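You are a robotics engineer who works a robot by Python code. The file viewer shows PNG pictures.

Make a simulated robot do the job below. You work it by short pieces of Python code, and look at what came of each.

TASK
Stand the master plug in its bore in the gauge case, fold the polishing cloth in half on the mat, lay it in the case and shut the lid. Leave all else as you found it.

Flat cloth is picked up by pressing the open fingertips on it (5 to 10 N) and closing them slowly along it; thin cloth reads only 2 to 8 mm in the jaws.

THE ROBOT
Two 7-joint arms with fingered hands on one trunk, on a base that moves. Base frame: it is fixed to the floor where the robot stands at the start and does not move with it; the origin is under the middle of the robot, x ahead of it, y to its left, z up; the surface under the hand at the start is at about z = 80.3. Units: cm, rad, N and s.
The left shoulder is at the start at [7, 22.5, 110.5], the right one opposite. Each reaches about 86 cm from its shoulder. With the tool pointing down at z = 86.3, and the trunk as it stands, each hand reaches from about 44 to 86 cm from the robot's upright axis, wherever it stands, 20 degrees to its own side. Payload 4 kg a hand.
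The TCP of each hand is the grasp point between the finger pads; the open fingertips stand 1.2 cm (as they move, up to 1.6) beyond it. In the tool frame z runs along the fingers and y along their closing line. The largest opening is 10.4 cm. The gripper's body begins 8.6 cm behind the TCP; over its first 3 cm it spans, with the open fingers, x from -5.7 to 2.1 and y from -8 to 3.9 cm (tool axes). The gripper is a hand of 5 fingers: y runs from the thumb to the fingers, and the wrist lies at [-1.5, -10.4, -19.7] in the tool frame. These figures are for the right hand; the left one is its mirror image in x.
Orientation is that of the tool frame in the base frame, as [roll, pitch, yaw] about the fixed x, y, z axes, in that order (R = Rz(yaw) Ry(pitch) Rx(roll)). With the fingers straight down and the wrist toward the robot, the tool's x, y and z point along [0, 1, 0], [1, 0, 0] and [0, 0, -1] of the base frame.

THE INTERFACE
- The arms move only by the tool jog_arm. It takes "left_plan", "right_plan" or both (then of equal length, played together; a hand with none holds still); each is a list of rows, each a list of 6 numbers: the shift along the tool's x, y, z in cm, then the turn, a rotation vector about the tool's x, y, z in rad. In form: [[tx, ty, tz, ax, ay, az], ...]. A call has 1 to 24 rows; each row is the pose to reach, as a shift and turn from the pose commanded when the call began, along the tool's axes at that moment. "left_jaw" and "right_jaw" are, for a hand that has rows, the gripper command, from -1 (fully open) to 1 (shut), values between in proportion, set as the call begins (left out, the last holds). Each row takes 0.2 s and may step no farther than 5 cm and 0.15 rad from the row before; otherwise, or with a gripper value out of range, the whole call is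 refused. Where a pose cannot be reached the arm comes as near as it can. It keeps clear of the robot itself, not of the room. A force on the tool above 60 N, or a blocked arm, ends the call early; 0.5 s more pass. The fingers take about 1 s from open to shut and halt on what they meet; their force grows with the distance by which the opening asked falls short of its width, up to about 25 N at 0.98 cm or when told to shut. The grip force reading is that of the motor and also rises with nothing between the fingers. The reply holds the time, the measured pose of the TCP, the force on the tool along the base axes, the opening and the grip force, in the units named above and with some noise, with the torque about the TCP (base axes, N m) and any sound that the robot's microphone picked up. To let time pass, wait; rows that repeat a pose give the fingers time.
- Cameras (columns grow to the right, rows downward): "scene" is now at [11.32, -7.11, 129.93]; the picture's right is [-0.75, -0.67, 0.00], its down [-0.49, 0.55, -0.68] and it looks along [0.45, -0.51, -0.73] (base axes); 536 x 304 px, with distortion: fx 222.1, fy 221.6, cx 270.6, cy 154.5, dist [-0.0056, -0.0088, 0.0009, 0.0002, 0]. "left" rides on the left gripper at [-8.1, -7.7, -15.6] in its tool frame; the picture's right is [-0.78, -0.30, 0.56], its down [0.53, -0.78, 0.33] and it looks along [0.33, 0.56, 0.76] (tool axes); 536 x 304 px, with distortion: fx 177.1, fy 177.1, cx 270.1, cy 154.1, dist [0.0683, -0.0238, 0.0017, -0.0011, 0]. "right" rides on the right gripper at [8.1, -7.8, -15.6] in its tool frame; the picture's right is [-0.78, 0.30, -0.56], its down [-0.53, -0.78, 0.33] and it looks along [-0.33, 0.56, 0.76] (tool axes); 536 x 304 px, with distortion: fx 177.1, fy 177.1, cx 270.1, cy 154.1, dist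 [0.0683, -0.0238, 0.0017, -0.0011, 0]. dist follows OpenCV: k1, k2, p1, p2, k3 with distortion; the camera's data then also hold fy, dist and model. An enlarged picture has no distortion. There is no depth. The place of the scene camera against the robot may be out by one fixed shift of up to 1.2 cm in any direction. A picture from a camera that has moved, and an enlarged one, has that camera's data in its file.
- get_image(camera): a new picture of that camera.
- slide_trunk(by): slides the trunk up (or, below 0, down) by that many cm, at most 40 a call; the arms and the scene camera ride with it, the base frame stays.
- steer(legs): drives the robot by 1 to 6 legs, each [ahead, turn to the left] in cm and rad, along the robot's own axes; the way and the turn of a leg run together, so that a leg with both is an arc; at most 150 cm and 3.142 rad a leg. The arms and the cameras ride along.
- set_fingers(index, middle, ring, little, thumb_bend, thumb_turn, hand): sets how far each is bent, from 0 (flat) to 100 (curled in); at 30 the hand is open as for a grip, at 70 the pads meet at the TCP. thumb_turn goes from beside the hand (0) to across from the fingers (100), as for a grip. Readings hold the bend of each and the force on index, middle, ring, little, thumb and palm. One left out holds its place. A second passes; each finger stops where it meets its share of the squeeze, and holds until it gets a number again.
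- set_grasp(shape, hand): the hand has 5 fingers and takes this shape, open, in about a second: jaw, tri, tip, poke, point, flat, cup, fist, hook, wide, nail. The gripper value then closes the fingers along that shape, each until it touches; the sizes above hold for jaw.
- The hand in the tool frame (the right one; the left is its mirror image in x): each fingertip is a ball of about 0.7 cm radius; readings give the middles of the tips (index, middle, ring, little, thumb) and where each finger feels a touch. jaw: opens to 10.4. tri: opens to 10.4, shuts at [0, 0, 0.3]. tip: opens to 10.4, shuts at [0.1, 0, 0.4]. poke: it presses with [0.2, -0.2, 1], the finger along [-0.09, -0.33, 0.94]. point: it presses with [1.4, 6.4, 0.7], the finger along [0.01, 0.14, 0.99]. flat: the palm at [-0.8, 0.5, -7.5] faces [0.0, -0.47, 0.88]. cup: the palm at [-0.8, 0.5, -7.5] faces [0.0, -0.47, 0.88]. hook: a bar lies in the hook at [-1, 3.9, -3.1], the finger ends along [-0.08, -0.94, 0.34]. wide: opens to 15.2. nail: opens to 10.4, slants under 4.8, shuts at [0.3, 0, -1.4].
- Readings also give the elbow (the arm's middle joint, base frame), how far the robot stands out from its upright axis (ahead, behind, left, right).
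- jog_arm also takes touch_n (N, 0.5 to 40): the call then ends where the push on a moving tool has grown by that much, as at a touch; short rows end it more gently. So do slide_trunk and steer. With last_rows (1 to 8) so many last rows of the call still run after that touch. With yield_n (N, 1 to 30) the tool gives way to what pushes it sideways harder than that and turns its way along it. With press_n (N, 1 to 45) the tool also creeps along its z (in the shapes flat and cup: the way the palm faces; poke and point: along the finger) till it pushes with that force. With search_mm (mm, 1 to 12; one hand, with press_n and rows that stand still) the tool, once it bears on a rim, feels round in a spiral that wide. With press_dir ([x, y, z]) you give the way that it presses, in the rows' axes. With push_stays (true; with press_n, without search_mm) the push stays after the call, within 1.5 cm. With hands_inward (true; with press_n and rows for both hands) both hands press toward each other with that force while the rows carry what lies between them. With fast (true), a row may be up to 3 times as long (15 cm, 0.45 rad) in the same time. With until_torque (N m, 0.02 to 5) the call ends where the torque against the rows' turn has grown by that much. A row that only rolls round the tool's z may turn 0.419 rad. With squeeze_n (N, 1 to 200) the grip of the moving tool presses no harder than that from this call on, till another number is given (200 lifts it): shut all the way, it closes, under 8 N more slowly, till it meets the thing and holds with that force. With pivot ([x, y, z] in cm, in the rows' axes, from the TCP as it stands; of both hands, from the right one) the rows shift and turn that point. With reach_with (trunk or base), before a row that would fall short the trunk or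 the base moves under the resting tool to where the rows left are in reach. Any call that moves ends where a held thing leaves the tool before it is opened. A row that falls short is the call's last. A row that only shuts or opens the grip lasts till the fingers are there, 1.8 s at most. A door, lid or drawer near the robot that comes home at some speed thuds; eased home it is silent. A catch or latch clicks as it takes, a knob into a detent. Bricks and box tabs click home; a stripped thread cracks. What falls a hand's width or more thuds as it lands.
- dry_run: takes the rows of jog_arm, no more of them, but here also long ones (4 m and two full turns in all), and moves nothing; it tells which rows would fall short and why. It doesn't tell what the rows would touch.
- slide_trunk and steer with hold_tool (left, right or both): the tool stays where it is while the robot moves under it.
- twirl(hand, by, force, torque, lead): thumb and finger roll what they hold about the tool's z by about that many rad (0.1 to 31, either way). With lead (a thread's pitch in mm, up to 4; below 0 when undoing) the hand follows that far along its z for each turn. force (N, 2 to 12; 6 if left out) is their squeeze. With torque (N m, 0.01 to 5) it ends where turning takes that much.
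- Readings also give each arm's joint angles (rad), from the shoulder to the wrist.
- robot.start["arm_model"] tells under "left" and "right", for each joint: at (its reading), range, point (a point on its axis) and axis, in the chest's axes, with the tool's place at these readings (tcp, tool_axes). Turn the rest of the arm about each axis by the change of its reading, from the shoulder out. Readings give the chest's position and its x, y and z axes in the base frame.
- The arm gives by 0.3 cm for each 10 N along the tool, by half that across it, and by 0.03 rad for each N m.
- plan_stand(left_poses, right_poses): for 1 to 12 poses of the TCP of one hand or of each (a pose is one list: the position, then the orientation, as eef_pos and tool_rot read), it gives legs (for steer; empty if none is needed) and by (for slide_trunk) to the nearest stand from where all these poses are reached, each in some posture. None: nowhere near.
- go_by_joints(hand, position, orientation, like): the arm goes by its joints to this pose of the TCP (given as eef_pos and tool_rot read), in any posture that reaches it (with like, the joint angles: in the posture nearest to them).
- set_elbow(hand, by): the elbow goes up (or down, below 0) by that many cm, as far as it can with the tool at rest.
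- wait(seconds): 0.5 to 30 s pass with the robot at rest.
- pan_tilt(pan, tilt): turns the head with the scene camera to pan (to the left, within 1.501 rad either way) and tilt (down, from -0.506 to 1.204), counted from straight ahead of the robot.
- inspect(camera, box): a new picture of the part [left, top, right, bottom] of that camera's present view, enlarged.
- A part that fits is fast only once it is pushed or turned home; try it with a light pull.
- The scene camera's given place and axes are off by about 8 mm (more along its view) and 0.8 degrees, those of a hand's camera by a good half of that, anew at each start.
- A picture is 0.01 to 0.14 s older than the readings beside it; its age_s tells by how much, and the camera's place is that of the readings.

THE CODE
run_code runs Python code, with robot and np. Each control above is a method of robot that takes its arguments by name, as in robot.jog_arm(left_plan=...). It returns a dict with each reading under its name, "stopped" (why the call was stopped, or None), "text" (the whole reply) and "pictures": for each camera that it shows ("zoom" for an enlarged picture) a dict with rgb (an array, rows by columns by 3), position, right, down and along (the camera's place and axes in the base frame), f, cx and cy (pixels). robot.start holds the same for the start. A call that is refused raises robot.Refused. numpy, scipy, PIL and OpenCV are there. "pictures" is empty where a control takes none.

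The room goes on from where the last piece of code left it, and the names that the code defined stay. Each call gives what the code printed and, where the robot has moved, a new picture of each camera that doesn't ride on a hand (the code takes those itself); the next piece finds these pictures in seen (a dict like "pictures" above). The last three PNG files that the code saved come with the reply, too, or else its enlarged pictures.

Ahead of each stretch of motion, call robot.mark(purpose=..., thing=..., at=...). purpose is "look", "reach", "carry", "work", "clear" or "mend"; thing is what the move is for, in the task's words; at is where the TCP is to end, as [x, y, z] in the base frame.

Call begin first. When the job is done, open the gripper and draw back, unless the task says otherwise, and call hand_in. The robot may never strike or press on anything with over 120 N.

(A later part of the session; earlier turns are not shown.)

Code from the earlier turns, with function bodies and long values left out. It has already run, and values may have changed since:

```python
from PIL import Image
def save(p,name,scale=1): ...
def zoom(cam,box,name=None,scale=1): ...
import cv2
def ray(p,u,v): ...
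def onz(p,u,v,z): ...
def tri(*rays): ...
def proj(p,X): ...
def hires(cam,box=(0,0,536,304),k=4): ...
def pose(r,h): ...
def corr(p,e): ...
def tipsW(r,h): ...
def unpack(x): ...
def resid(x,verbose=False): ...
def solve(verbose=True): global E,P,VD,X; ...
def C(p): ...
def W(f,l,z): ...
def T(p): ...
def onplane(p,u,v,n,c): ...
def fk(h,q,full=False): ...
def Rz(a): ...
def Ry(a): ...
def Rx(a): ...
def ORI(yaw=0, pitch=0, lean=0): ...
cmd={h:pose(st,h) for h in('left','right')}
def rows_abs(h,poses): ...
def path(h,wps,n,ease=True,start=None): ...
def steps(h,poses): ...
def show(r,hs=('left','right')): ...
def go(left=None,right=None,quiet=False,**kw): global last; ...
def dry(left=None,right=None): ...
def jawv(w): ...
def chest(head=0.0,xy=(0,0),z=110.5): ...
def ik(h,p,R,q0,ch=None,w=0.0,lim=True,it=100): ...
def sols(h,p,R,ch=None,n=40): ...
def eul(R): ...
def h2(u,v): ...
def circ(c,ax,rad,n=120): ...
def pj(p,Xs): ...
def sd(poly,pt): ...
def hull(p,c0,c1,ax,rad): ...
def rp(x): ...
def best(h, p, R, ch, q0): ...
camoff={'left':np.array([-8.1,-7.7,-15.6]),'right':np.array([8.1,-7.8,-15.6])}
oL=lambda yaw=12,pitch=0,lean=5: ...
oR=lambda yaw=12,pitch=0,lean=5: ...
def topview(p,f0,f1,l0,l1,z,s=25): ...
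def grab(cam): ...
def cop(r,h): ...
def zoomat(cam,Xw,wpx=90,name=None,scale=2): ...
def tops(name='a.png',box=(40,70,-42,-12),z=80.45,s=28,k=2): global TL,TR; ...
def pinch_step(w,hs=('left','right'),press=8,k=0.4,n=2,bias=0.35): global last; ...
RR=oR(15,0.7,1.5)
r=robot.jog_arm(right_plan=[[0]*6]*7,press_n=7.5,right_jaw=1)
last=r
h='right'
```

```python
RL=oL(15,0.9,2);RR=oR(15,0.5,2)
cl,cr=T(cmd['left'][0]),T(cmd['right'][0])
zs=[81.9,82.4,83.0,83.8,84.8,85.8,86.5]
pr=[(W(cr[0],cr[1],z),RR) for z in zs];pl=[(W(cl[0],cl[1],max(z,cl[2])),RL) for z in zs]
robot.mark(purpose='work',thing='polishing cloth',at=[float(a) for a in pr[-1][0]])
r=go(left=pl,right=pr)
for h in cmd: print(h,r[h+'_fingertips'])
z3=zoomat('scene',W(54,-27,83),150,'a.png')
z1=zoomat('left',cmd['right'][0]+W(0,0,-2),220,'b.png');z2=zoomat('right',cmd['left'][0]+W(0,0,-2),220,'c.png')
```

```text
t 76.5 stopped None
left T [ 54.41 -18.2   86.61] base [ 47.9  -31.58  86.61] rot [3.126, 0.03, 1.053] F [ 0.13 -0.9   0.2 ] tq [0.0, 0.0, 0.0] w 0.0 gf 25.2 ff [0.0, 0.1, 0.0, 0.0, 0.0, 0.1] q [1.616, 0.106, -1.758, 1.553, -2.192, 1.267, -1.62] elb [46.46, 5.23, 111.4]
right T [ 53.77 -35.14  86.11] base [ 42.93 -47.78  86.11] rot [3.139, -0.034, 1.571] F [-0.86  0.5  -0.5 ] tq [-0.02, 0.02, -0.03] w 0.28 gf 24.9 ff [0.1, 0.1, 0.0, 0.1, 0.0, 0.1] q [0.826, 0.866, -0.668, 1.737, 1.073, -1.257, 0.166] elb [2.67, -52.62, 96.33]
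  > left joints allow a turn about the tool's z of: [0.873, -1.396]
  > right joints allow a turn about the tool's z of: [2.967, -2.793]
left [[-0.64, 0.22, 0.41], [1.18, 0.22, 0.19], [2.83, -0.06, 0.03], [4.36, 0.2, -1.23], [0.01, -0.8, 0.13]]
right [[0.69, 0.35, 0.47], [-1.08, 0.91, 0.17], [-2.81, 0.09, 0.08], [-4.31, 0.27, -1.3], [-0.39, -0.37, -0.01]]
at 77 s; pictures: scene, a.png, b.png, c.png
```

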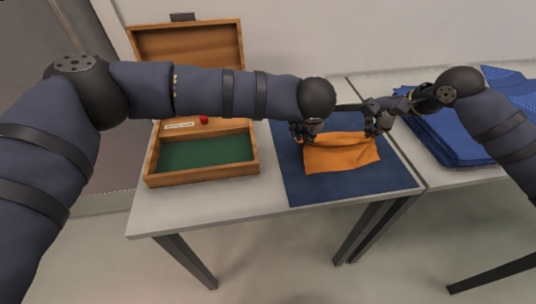

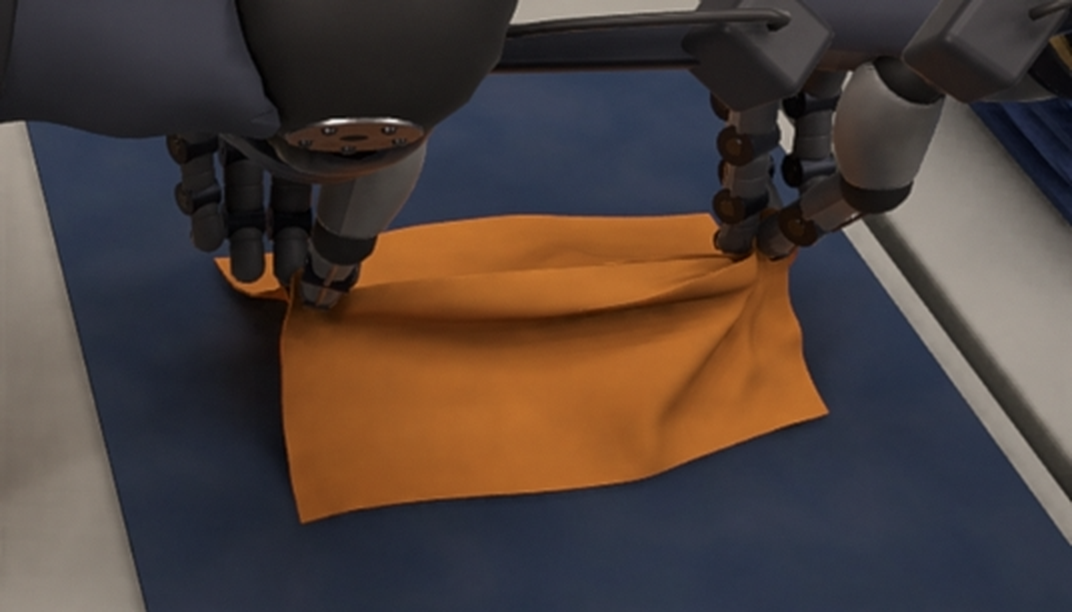

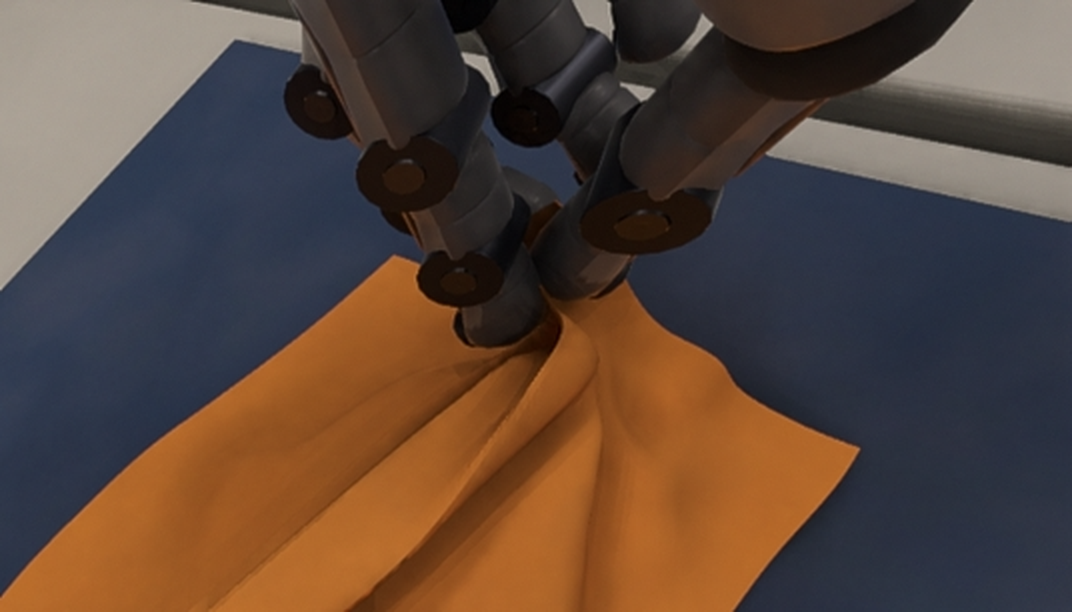

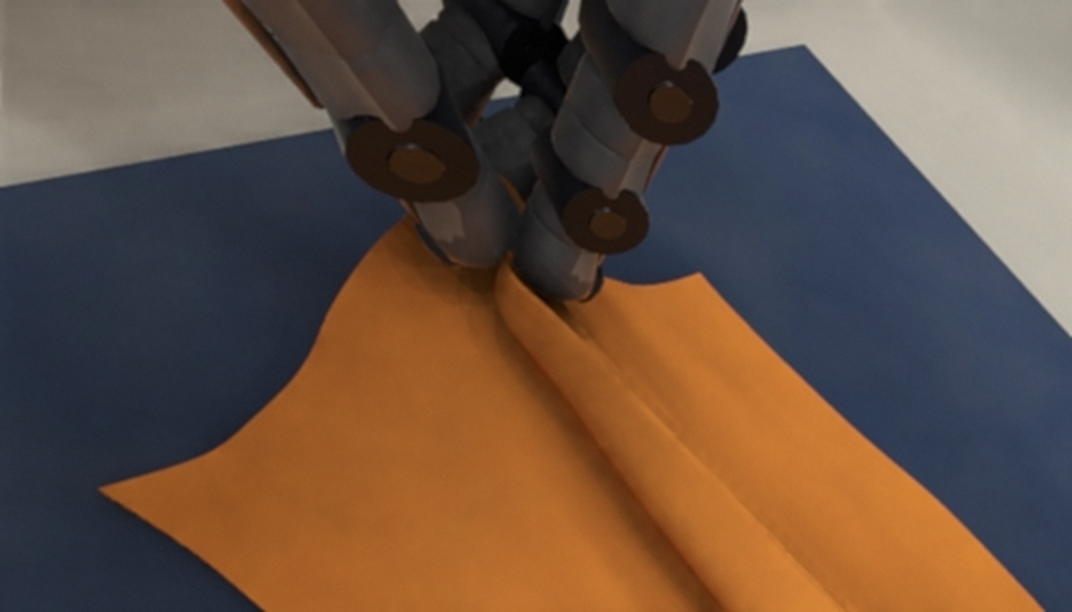

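```python
cl,cr=T(cmd['left'][0]),T(cmd['right'][0])
pl=path('left',[(W(55,-18.15,89.5),oL(15,3,2)),(W(58.2,-18.1,92.3),oL(15,8,2))],9)
pr=path('right',[(W(54.7,-35.2,89.5),oR(15,3,2)),(W(58.0,-35.25,92.3),oR(15,8,2))],9)
robot.mark(purpose='work',thing='polishing cloth',at=[float(a) for a in pr[-1][0]])
r=go(left=pl,right=pr)
z3=zoomat('scene',W(58,-27,86),150,'a.png')
z1=zoomat('left',W(58,-29,85),280,'b.png');z2=zoomat('right',W(58,-24,85),280,'c.png')
```

```text
t 78.9 stopped None
left T [ 58.11 -18.09  92.45] base [ 51.51 -32.42  92.45] rot [3.004, 0.004, 1.05] F [ 0.31 -1.57  0.4 ] tq [0.0, -0.03, 0.02] w 0.0 gf 25.1 ff [0.0, 0.0, 0.0, 0.1, 0.0, 0.0] q [1.707, 0.122, -1.735, 1.527, -2.213, 1.272, -1.669] elb [46.11, 5.81, 114.64]
right T [ 57.83 -35.2   91.86] base [ 46.84 -48.88  91.86] rot [3.02, -0.002, 1.578] F [ 0.22 -0.05 -0.4 ] tq [0.0, 0.03, -0.02] w 0.28 gf 25.1 ff [0.1, 0.0, 0.0, 0.1, 0.0, 0.0] q [0.934, 0.81, -0.642, 1.676, 1.052, -1.25, 0.131] elb [5.5, -52.49, 97.51]
  > left joints allow a turn about the tool's z of: [0.873, -1.396]
  > right joints allow a turn about the tool's z of: [3.142, -2.094]
at 80 s; pictures: scene, a.png, b.png, c.png
```

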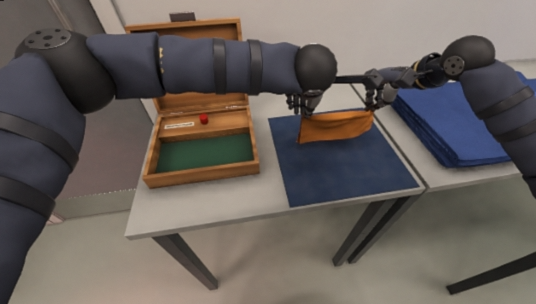

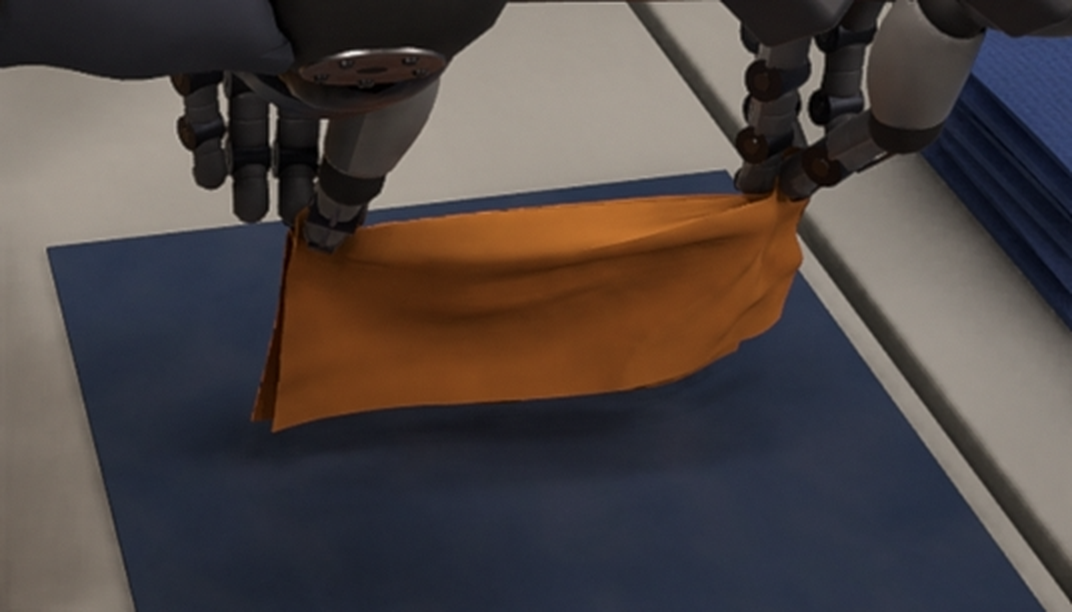

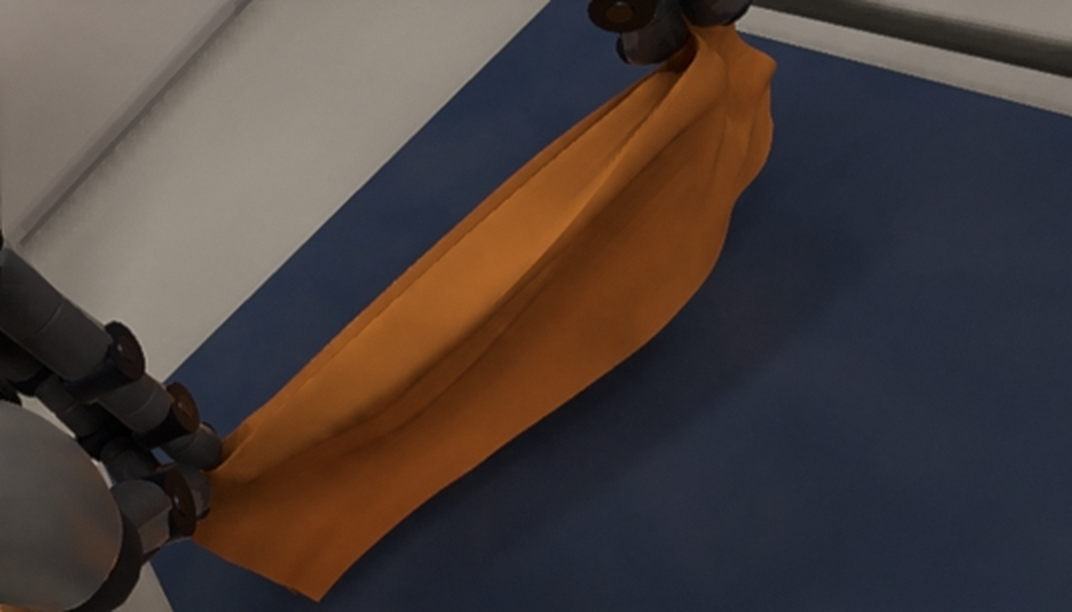

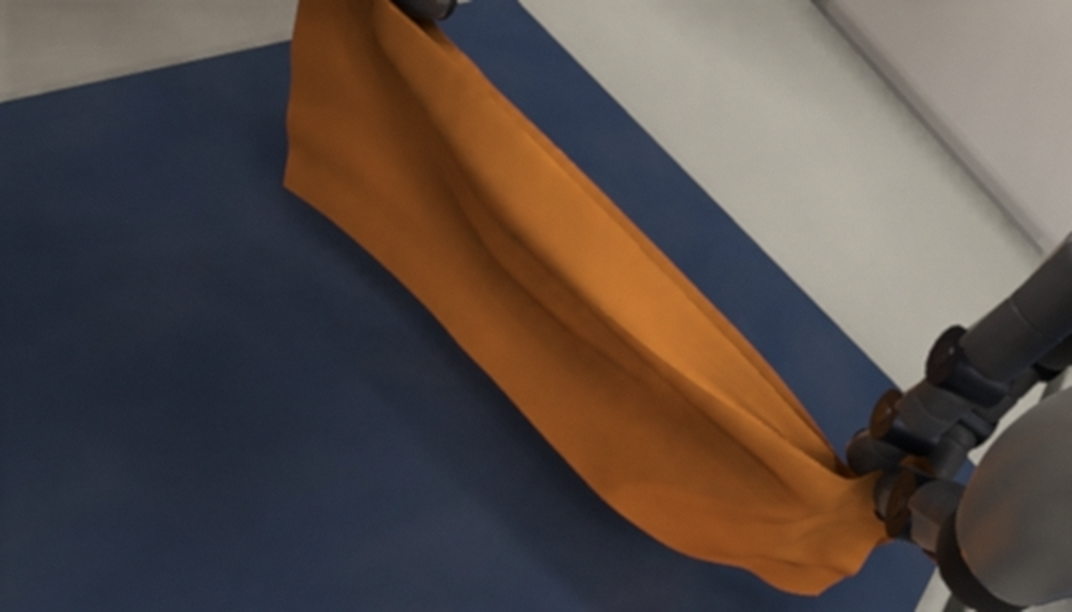

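```python
for h in cmd: print(T(cmd[h][0]),T(pose(last,h)[0]))
wp=[(57.5,89.6,10),(55.2,86.7,14),(52,84.0,18),(49.6,82.7,20),(48.2,82.45,20)]
pl=path('left',[(W(f,-18.1,z),oL(15,p,2)) for f,z,p in wp],15)
pr=path('right',[(W(f-0.1,-35.3,z+0.15),oR(15,p,2)) for f,z,p in wp],15)
print(steps('left',pl));d=dry(left=pl,right=pr)
if 'short' not in d['text']:
    robot.mark(purpose='work',thing='polishing cloth',at=[float(a) for a in pr[-1][0]])
    r=go(left=pl,right=pr)
    tops(box=(38,66,-42,-12),z=80.6)
    z3=zoomat('scene',W(52,-27,81),150,'b.png')
```

```text
[ 58.2 -18.1  92.3] [ 58.11 -18.09  92.45]
[ 58.   -35.25  92.3 ] [ 57.83 -35.2   91.86]
(np.float64(1.2867582825165602), np.float64(0.023700154241577374))
every row is in reach
left fingertips at the last pose, as now bent (base frame): [[41.8, -30.5, 82.2], [42.7, -28.8, 82.5], [43.2, -27.3, 82.7], [43.8, -26.0, 84.0], [41.3, -29.3, 82.2]]
right fingertips at the last pose, as now bent (base frame): [[37.7, -45.8, 81.9], [38.1, -47.5, 82.5], [37.3, -49.3, 82.4], [36.9, -50.7, 83.7], [36.8, -46.8, 82.2]]
t 83.2 stopped None
left T [ 47.99 -18.15  82.54] base [ 41.71 -29.88  82.54] rot [2.804, -0.052, 1.055] F [ 0.35 -0.53  0.5 ] tq [-0.01, 0.0, 0.02] w 0.0 gf 24.8 ff [0.0, 0.0, 0.0, 0.0, 0.0, 0.1] q [1.553, 0.0, -1.955, 1.817, -2.637, 1.539, -1.211] elb [44.86, 2.12, 109.18]
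right T [ 47.92 -35.25  82.22] base [ 37.25 -46.39  82.22] rot [2.812, 0.057, 1.569] F [0.52 1.17 0.7 ] tq [0.01, -0.01, -0.01] w 0.27 gf 25.2 ff [0.1, 0.0, 0.1, 0.0, 0.0, 0.0] q [0.284, 1.119, -0.482, 2.079, 0.759, -0.717, 0.361] elb [-9.5, -52.52, 96.69]
  > left joints allow a turn about the tool's z of: [1.571, -5.236]
  > right joints allow a turn about the tool's z of: [2.094, -3.491]
at 83 s; pictures: scene, a.png, b.png
```

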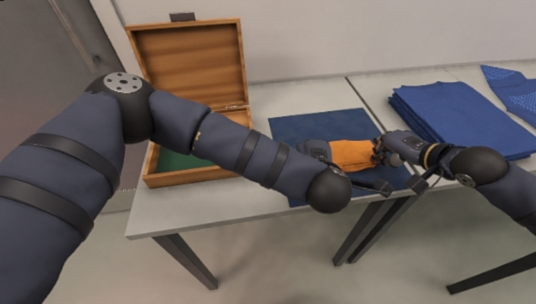

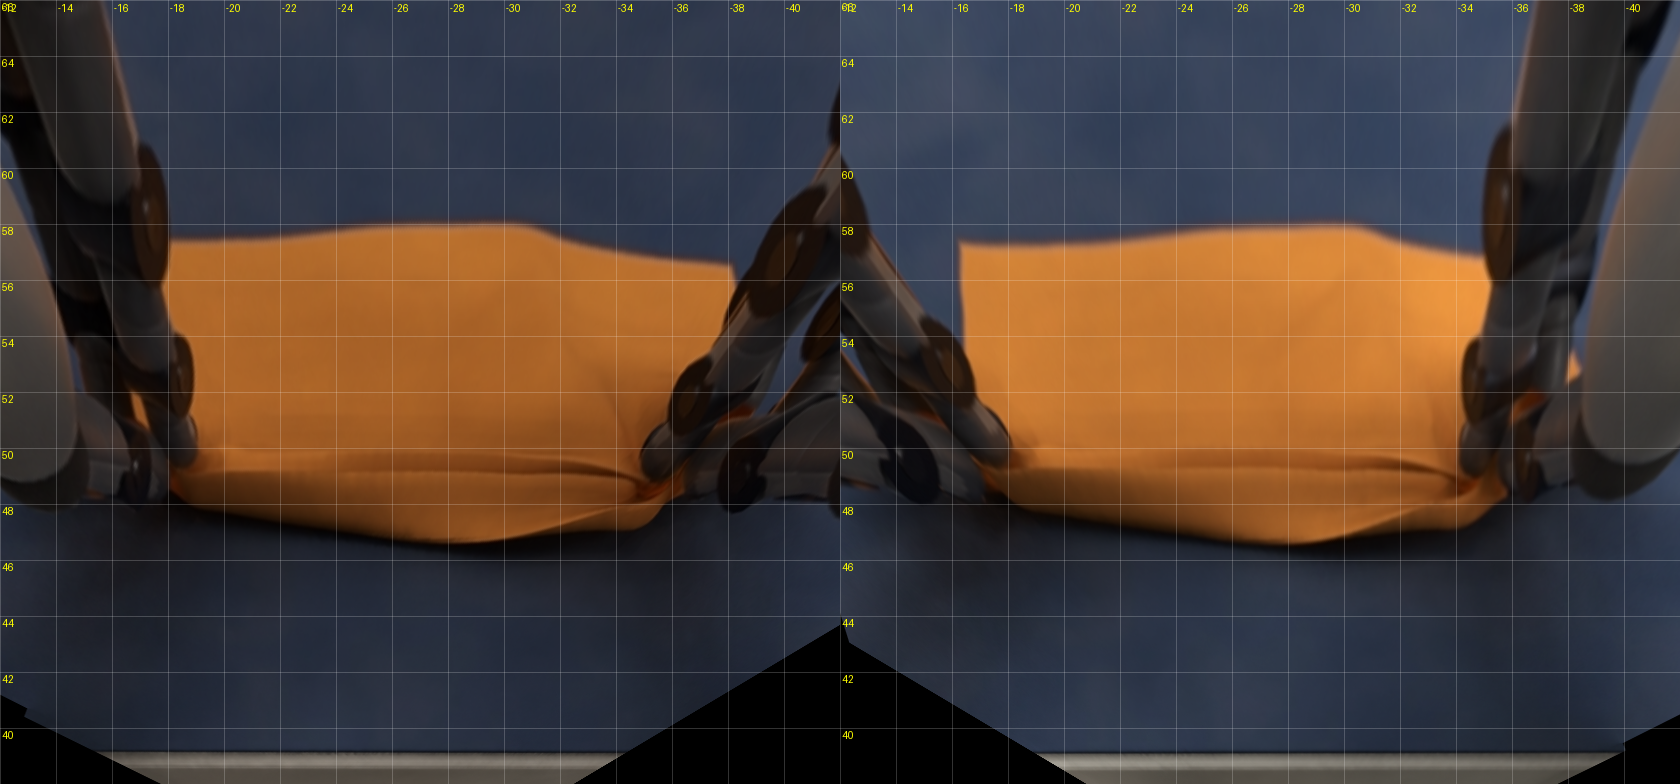

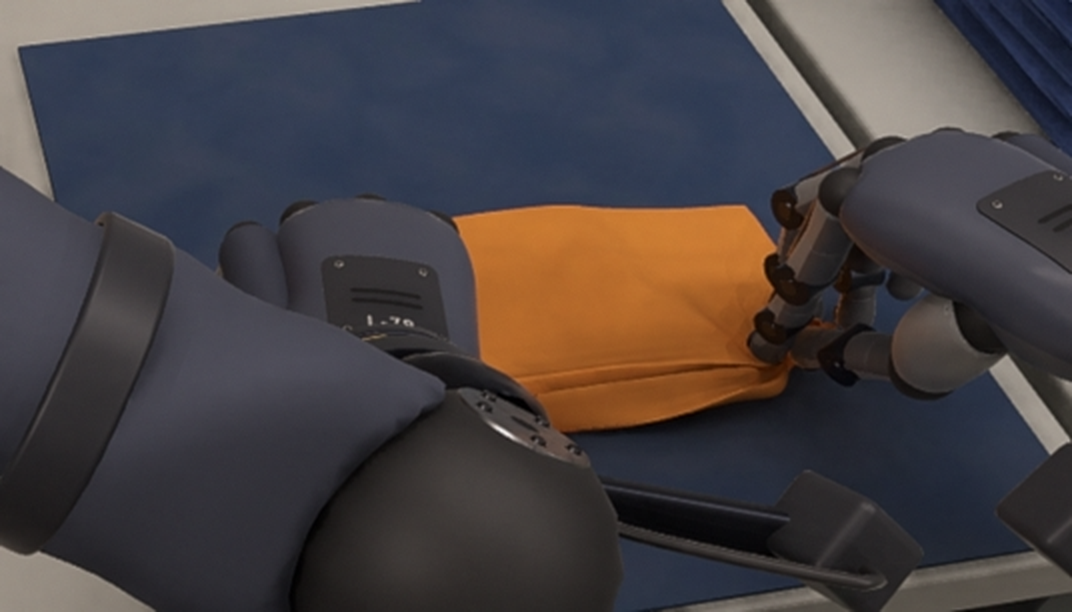

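```python
cl,cr=T(cmd['left'][0]),T(cmd['right'][0])
pl=[cmd['left']]*2+path('left',[(W(47.2,-18.1,82.7),oL(15,16,2)),(W(47.4,-18.1,84.3),oL(15,4,2))],7)
pr=[cmd['right']]*2+path('right',[(W(47.1,-35.3,82.85),oR(15,16,2)),(W(47.3,-35.3,84.4),oR(15,4,2))],7)
robot.mark(purpose='clear',thing='polishing cloth',at=[float(a) for a in pr[-1][0]])
r=go(left=pl,right=pr,left_jaw=jawv(4.4),right_jaw=jawv(4.4))
tops(box=(40,62,-42,-12),z=80.6,k=3,s=30)
z3=zoomat('scene',W(52,-27,81),130,'b.png')
z1=zoomat('left',W(50,-35,81),170);z2=zoomat('right',W(50,-19,81),170)
Image.fromarray(cv2.resize(np.hstack([z2['rgb'],z1['rgb']]),None,fx=1.7,fy=1.7,interpolation=cv2.INTER_CUBIC)).save('c.png')
```

```text
t 86.3 stopped None
left T [ 47.14 -18.1   84.42] base [ 40.9  -29.61  84.42] rot [3.076, 0.02, 1.047] F [-0.31 -0.39  0.8 ] tq [0.03, 0.01, 0.01] w 4.41 gf 0.0 ff [0.0, 0.0, 0.0, 0.1, 0.0, 0.0] q [1.581, 0.086, -1.798, 1.785, -2.332, 1.412, -1.386] elb [46.26, 4.54, 110.37]
right T [ 46.91 -35.4   84.11] base [ 36.23 -46.27  84.11] rot [3.084, -0.019, 1.573] F [-0.17  0.26 -0.5 ] tq [-0.01, 0.02, -0.03] w 4.34 gf 0.1 ff [0.1, 0.0, 0.0, 0.0, 0.0, 0.0] q [0.559, 1.068, -0.564, 2.007, 1.049, -1.105, 0.265] elb [-5.72, -53.64, 97.09]
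  > left joints allow a turn about the tool's z of: [1.222, -1.745]
  > right joints allow a turn about the tool's z of: [2.443, -3.316]
at 86 s; pictures: scene, a.png, b.png, c.png
```

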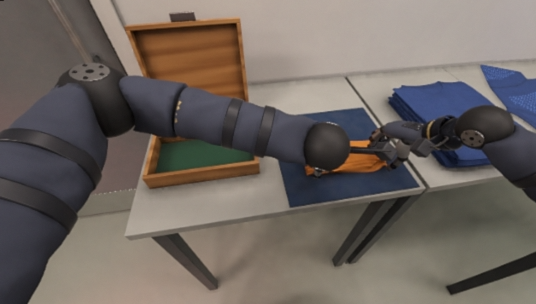

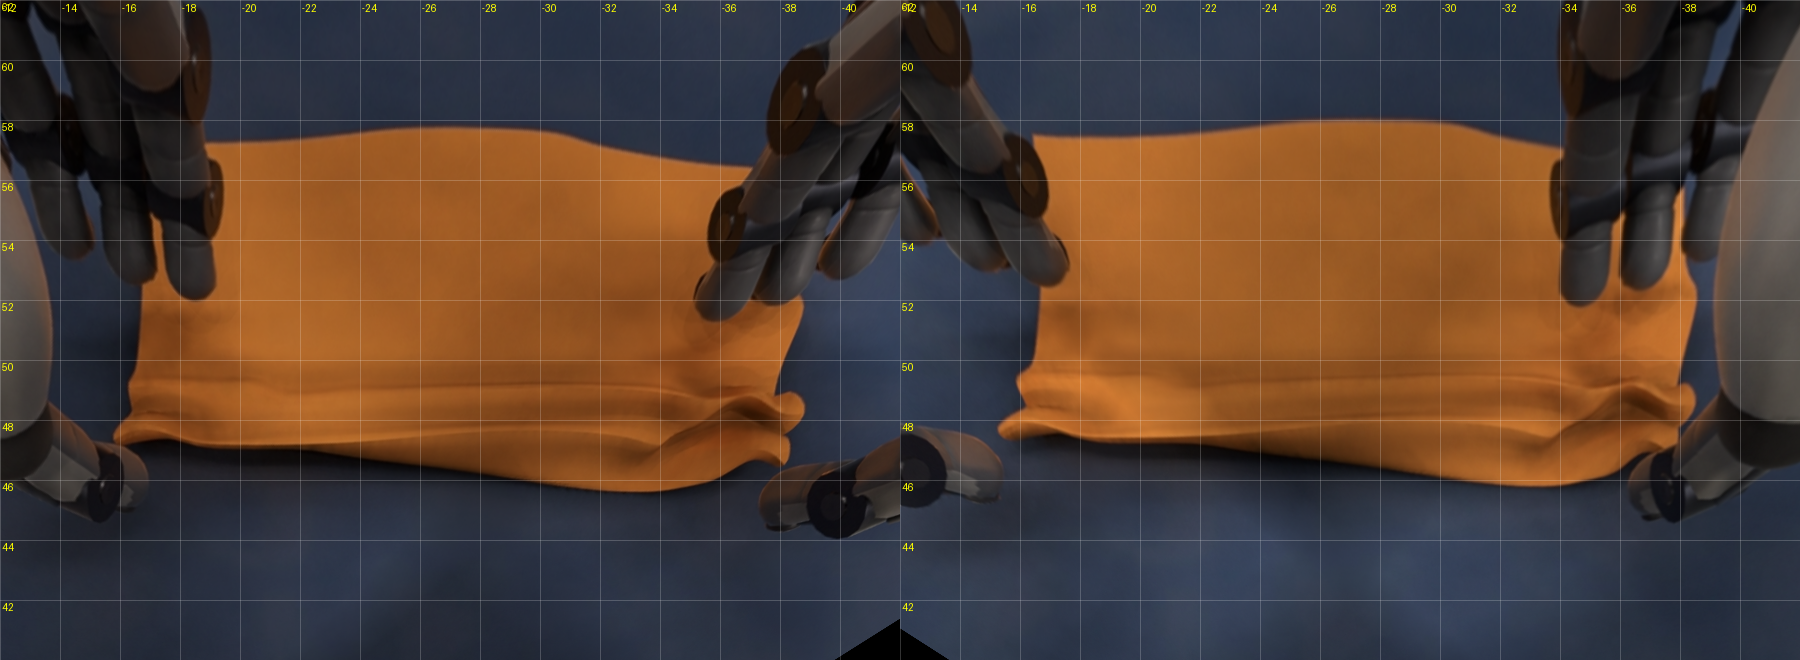

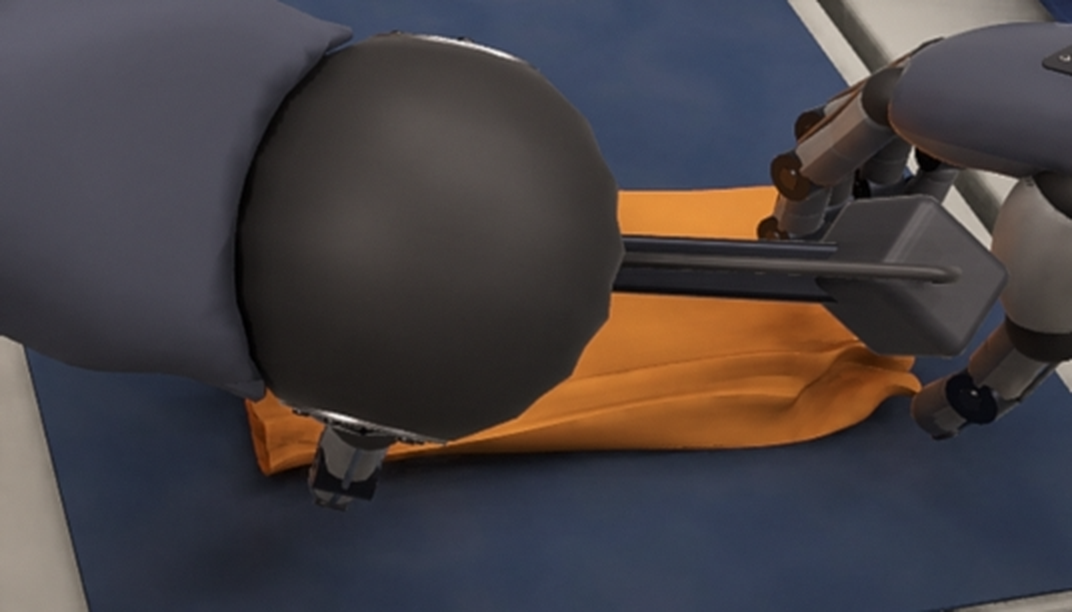

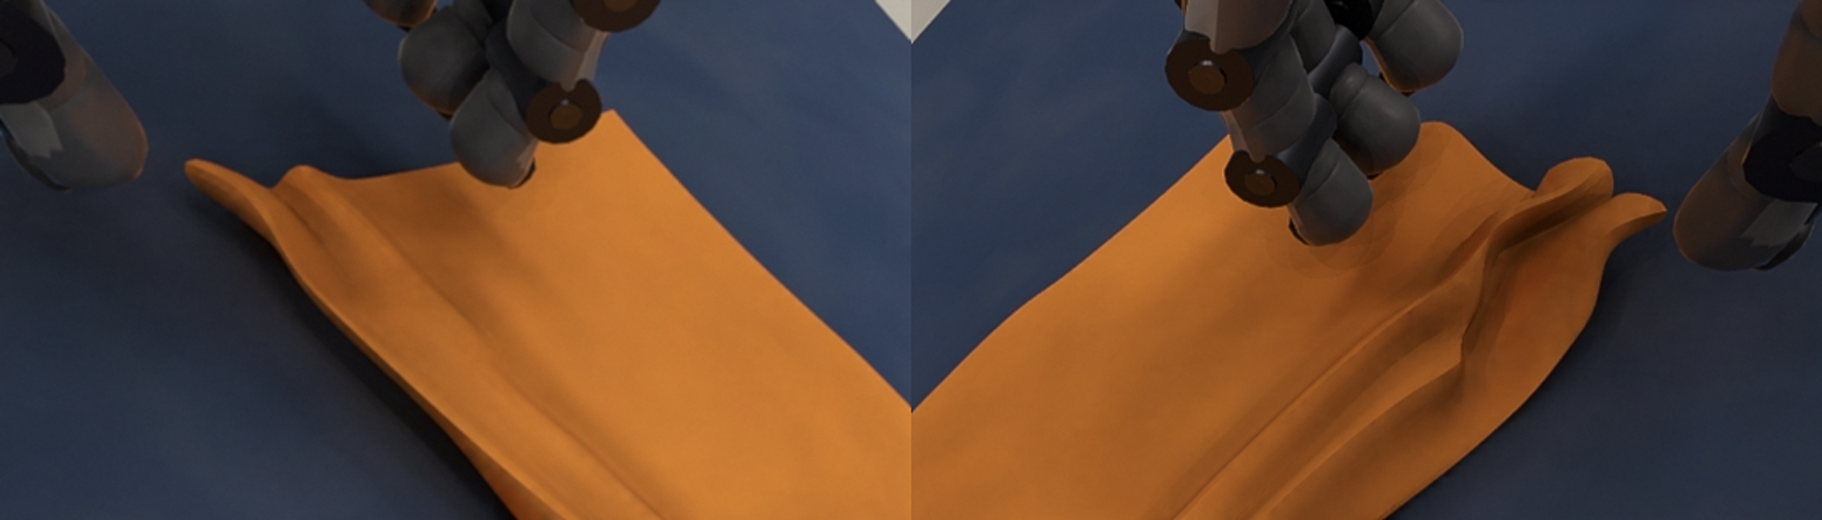

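```python
a=topview(C(TL),44,60,-41,-14,80.6,34);b=topview(C(TR),44,60,-41,-14,80.6,34)
def enh(im):
    g=im[...,0].astype('float32');g=cv2.GaussianBlur(g,(0,0),1.5);return np.clip((g-135)*3.5,0,255).astype('uint8')
Image.fromarray(np.hstack([enh(a),enh(b)])).save('a.png')
z1=zoomat('right',W(51,-37,81),110,'b.png');z2=zoomat('left',W(49,-17,81),110,'c.png')
for h in cmd: print(np.array([T(x) for x in tipsW(last,h)]))
```

```text
[[ 49.83 -19.42  84.21]
 [ 50.21 -17.89  84.17]
 [ 50.67 -16.12  84.54]
 [ 51.24 -14.67  85.7 ]
 [ 44.25 -17.35  83.96]]
[[ 49.6  -33.97  83.86]
 [ 50.07 -35.61  83.84]
 [ 50.5  -37.21  84.21]
 [ 50.93 -38.72  85.5 ]
 [ 43.98 -36.18  83.46]]
at 86 s; pictures: a.png, b.png, c.png
```

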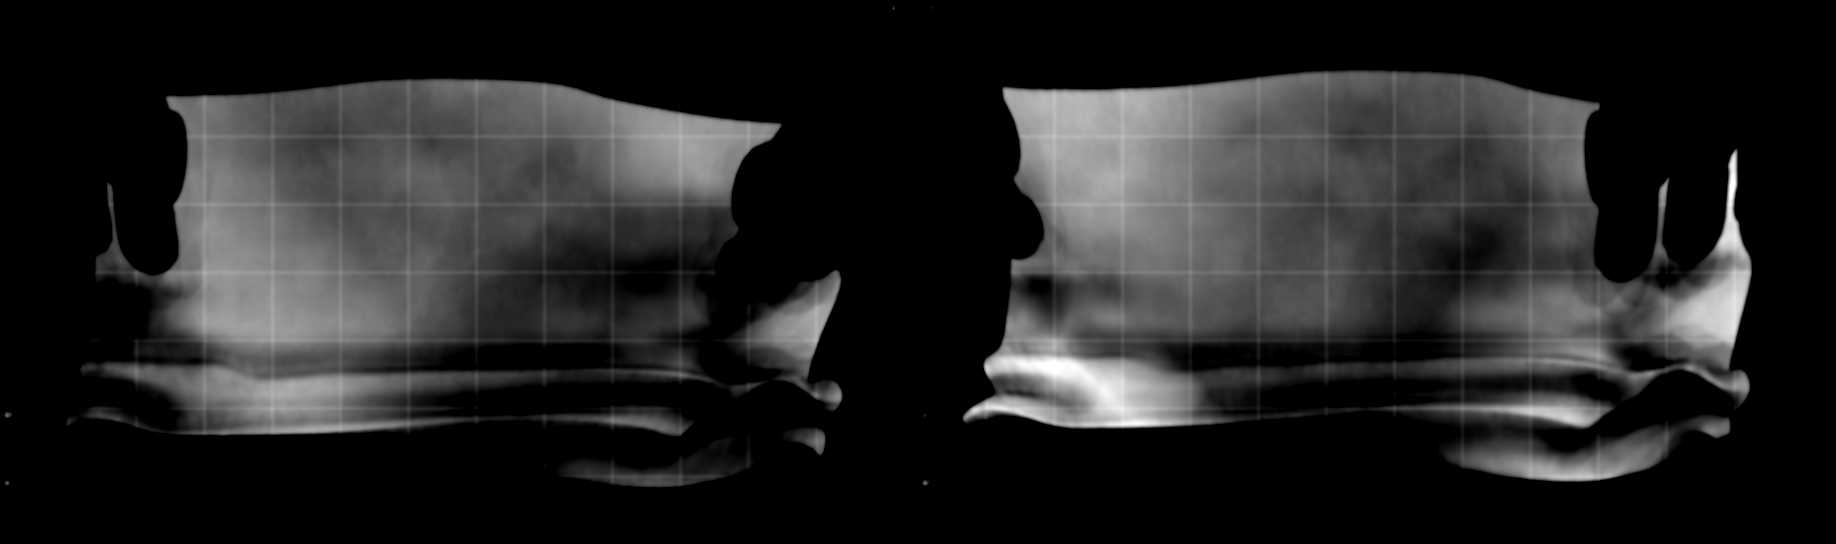

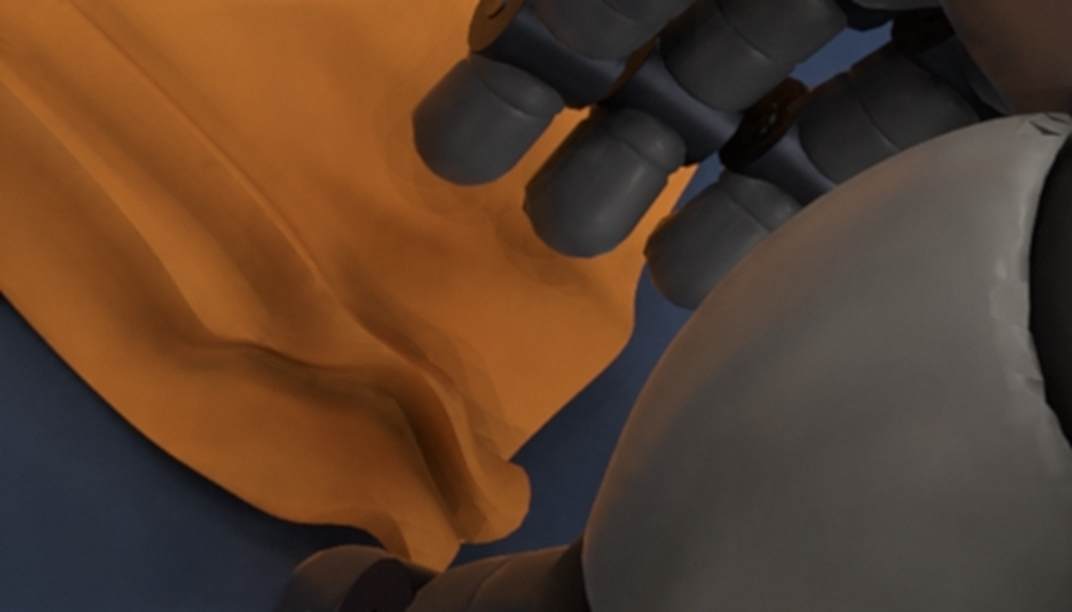

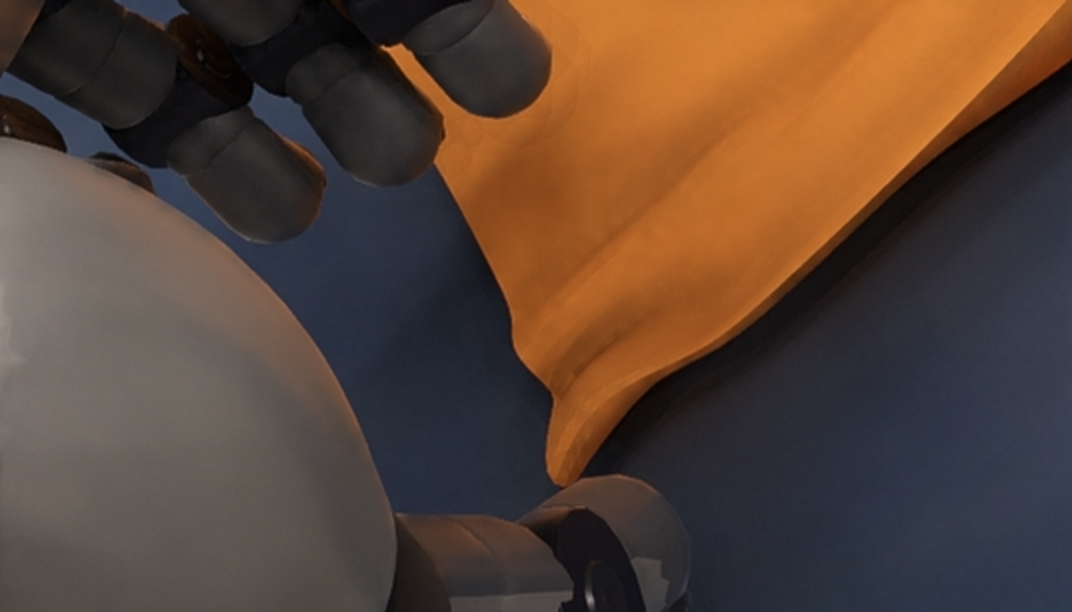

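```python
RL=oL(21,5.5,2);RR=oR(21,2.5,2)
gL=W(48.05,-18.5,82.15);gR=W(47.75,-33.95,82.35)
print(T(gL+RL@camoff['left']),T(gR+RR@camoff['right']))
pl=path('left',[(gL+[0,0,1.5],RL),(gL,RL)],7);pr=path('right',[(gR+[0,0,1.4],RR),(gR,RR)],7)
robot.mark(purpose='reach',thing='polishing cloth',at=[float(a) for a in gR-[0,0,.6]])
r=go(left=pl,right=pr,left_jaw=jawv(2.9),right_jaw=jawv(2.8))
for h in cmd: print(np.array([T(x) for x in tipsW(last,h)]))
z1=zoomat('left',W(48,-34,81),130);z2=zoomat('right',W(48,-18.5,81),130);z3=zoomat('left',W(48,-18.5,81),130);z4=zoomat('right',W(48,-34,81),130)
def quad(zs,name): Image.fromarray(cv2.resize(np.vstack([np.hstack([zs[0]['rgb'],zs[1]['rgb']]),np.hstack([zs[2]['rgb'],zs[3]['rgb']])]),None,fx=1.6,fy=1.6,interpolation=cv2.INTER_CUBIC)).save(name)
quad([z2,z1,z3,z4],'a.png')
```

```text
[ 36.68 -22.79  97.  ] [ 37.08 -29.7   97.77]
t 88.1 stopped None
left T [ 48.09 -18.38  81.99] base [ 41.75 -30.13  81.99] rot [3.054, 0.005, 0.942] F [-0.81 -0.84  0.3 ] tq [-0.01, 0.01, 0.01] w 2.75 gf 0.1 ff [0.0, 0.0, 0.0, 0.0, 0.0, 0.0] q [1.545, 0.096, -1.845, 1.763, -2.414, 1.309, -1.454] elb [46.48, 4.99, 109.35]
right T [ 47.41 -33.9   81.98] base [ 37.1  -44.95  81.98] rot [3.106, -0.021, 1.675] F [ 0.2  -0.36 -0.4 ] tq [0.0, 0.0, -0.03] w 2.97 gf 0.0 ff [0.0, 0.0, 0.0, 0.1, 0.1, 0.1] q [0.581, 1.025, -0.621, 1.95, 1.091, -1.082, 0.141] elb [-4.06, -53.07, 96.39]
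  > left joints allow a turn about the tool's z of: [1.047, -1.745]
  > right joints allow a turn about the tool's z of: [1.396, -3.142]
[[ 49.9  -19.72  81.79]
 [ 50.6  -18.15  81.76]
 [ 51.05 -16.57  82.16]
 [ 51.76 -15.17  83.32]
 [ 46.08 -17.65  81.5 ]]
[[ 49.23 -32.61  81.56]
 [ 49.76 -34.19  81.6 ]
 [ 50.44 -35.6   81.99]
 [ 51.26 -37.07  83.17]
 [ 45.37 -34.67  81.64]]
at 88 s; pictures: scene, a.png
```

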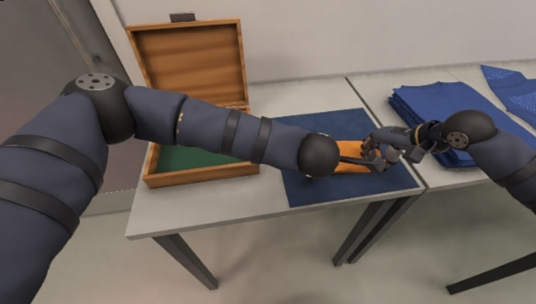

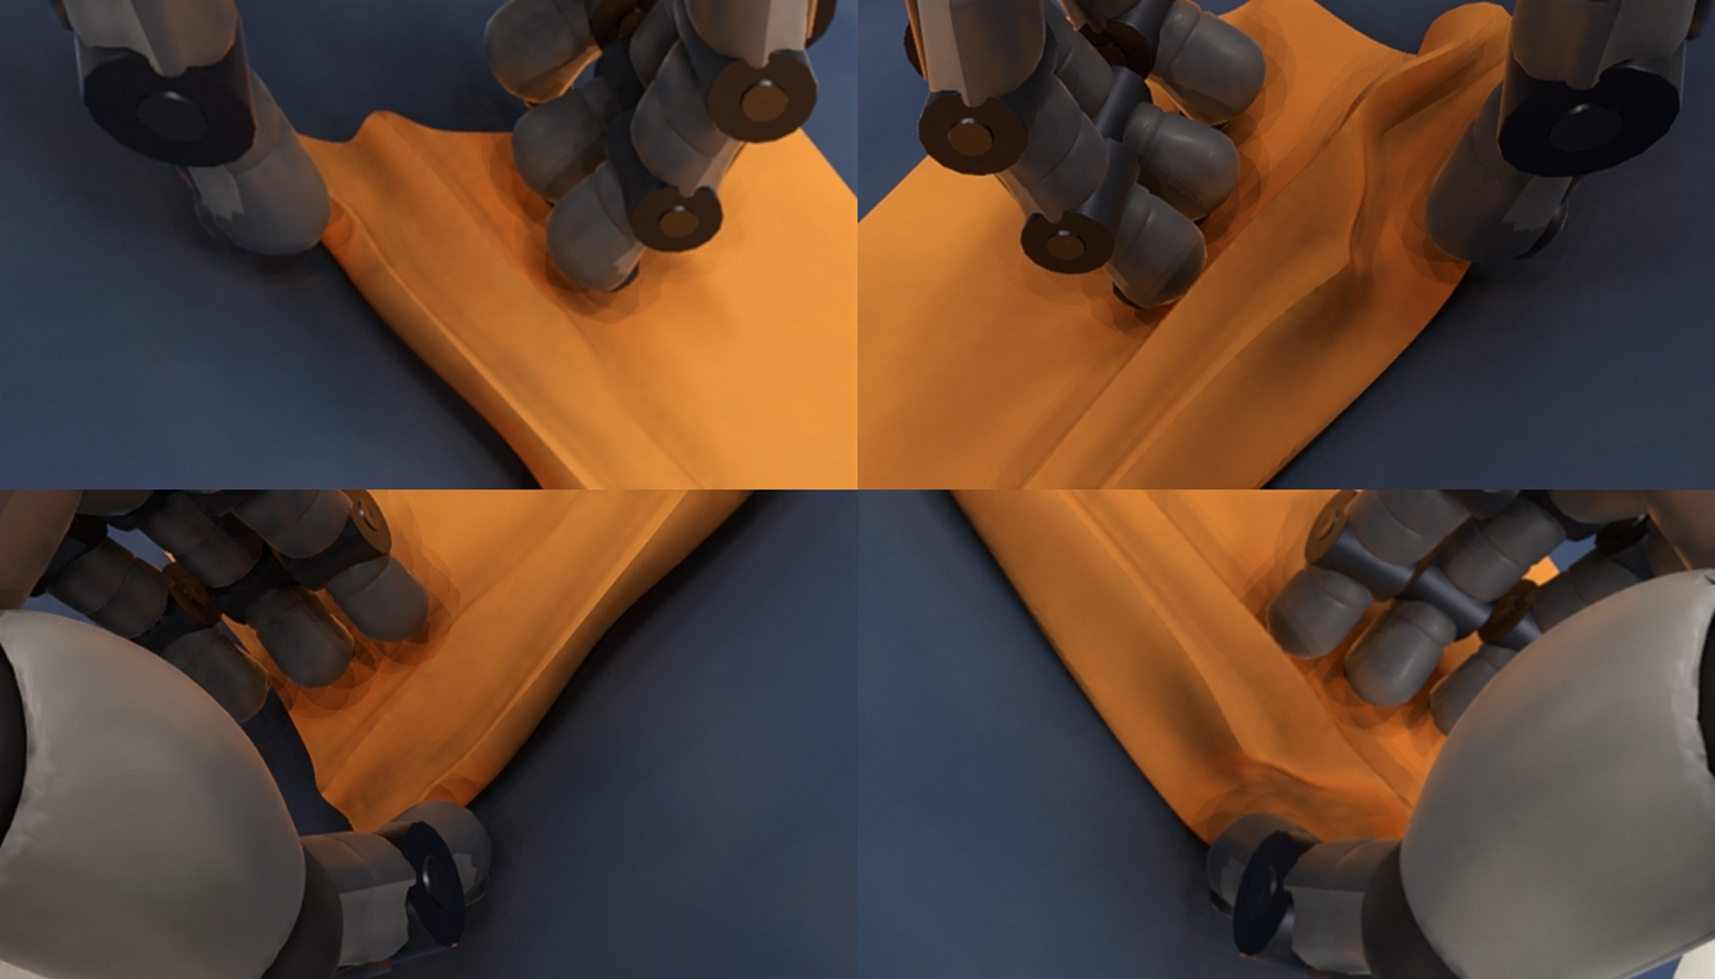

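```python
r=robot.jog_arm(left_plan=[[0,-0.35,0.1,0,0,0]]+[[0,-0.35,0.3,0,0,0]]*4,right_plan=[[0,0.2,0.1,0,0,0]]*5,press_n=4.5);last=r;show(r)
for h in cmd: cmd[h]=pose(r,h);print(h,cop(r,h),r[h+'_mean force'],np.array([T(x) for x in tipsW(r,h)]))
def four(name='a.png',wpx=130,dz=-0.7):
    pl_,pr_=pose(last,'left')[0]+[0,0,dz],pose(last,'right')[0]+[0,0,dz]
    quad([zoomat('right',pl_,wpx),zoomat('left',pr_,wpx),zoomat('left',pl_,wpx),zoomat('right',pr_,wpx)],name)
four()
```

```text
t 89.6 stopped None
left T [ 47.66 -18.19  81.8 ] base [ 41.38 -29.83  81.8 ] rot [3.051, 0.009, 0.941] F [ 1.77 -0.05  4.  ] tq [0.03, 0.05, 0.02] w 2.68 gf 0.0 ff [0.1, 0.1, 0.0, 0.0, 4.5, 0.0] q [1.538, 0.096, -1.85, 1.768, -2.423, 1.311, -1.443] elb [45.83, 5.35, 109.29]
right T [ 47.51 -33.88  81.5 ] base [ 37.2  -44.95  81.5 ] rot [3.106, -0.019, 1.675] F [-0.91 -0.45  6.5 ] tq [0.02, 0.13, 0.0] w 2.43 gf 0.9 ff [0.0, 0.0, 0.0, 0.1, 5.6, 0.0] q [0.579, 1.014, -0.628, 1.937, 1.082, -1.075, 0.136] elb [-3.95, -53.1, 95.86]
  > left_touch: [-, -, -, -, [-0.41, -2.46, 1.24]]
  > right_touch: [-, -, -, -, [0.4, -2.23, 1.17]]
  > left joints allow a turn about the tool's z of: [1.047, -1.745]
  > right joints allow a turn about the tool's z of: [1.396, -3.142]
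left [-1.84  0.41] [0.04, 0.57, 5.14] [[ 49.46 -19.52  81.61]
 [ 50.17 -17.96  81.57]
 [ 50.62 -16.37  81.97]
 [ 51.32 -14.97  83.12]
 [ 45.72 -17.49  81.33]]
right [-1.87 -0.15] [-1.01, 0.19, 3.65] [[ 48.97 -32.65  81.22]
 [ 49.6  -34.18  81.26]
 [ 49.82 -35.84  81.58]
 [ 50.59 -37.32  82.7 ]
 [ 45.75 -34.51  81.07]]
at 90 s; pictures: scene, a.png
```

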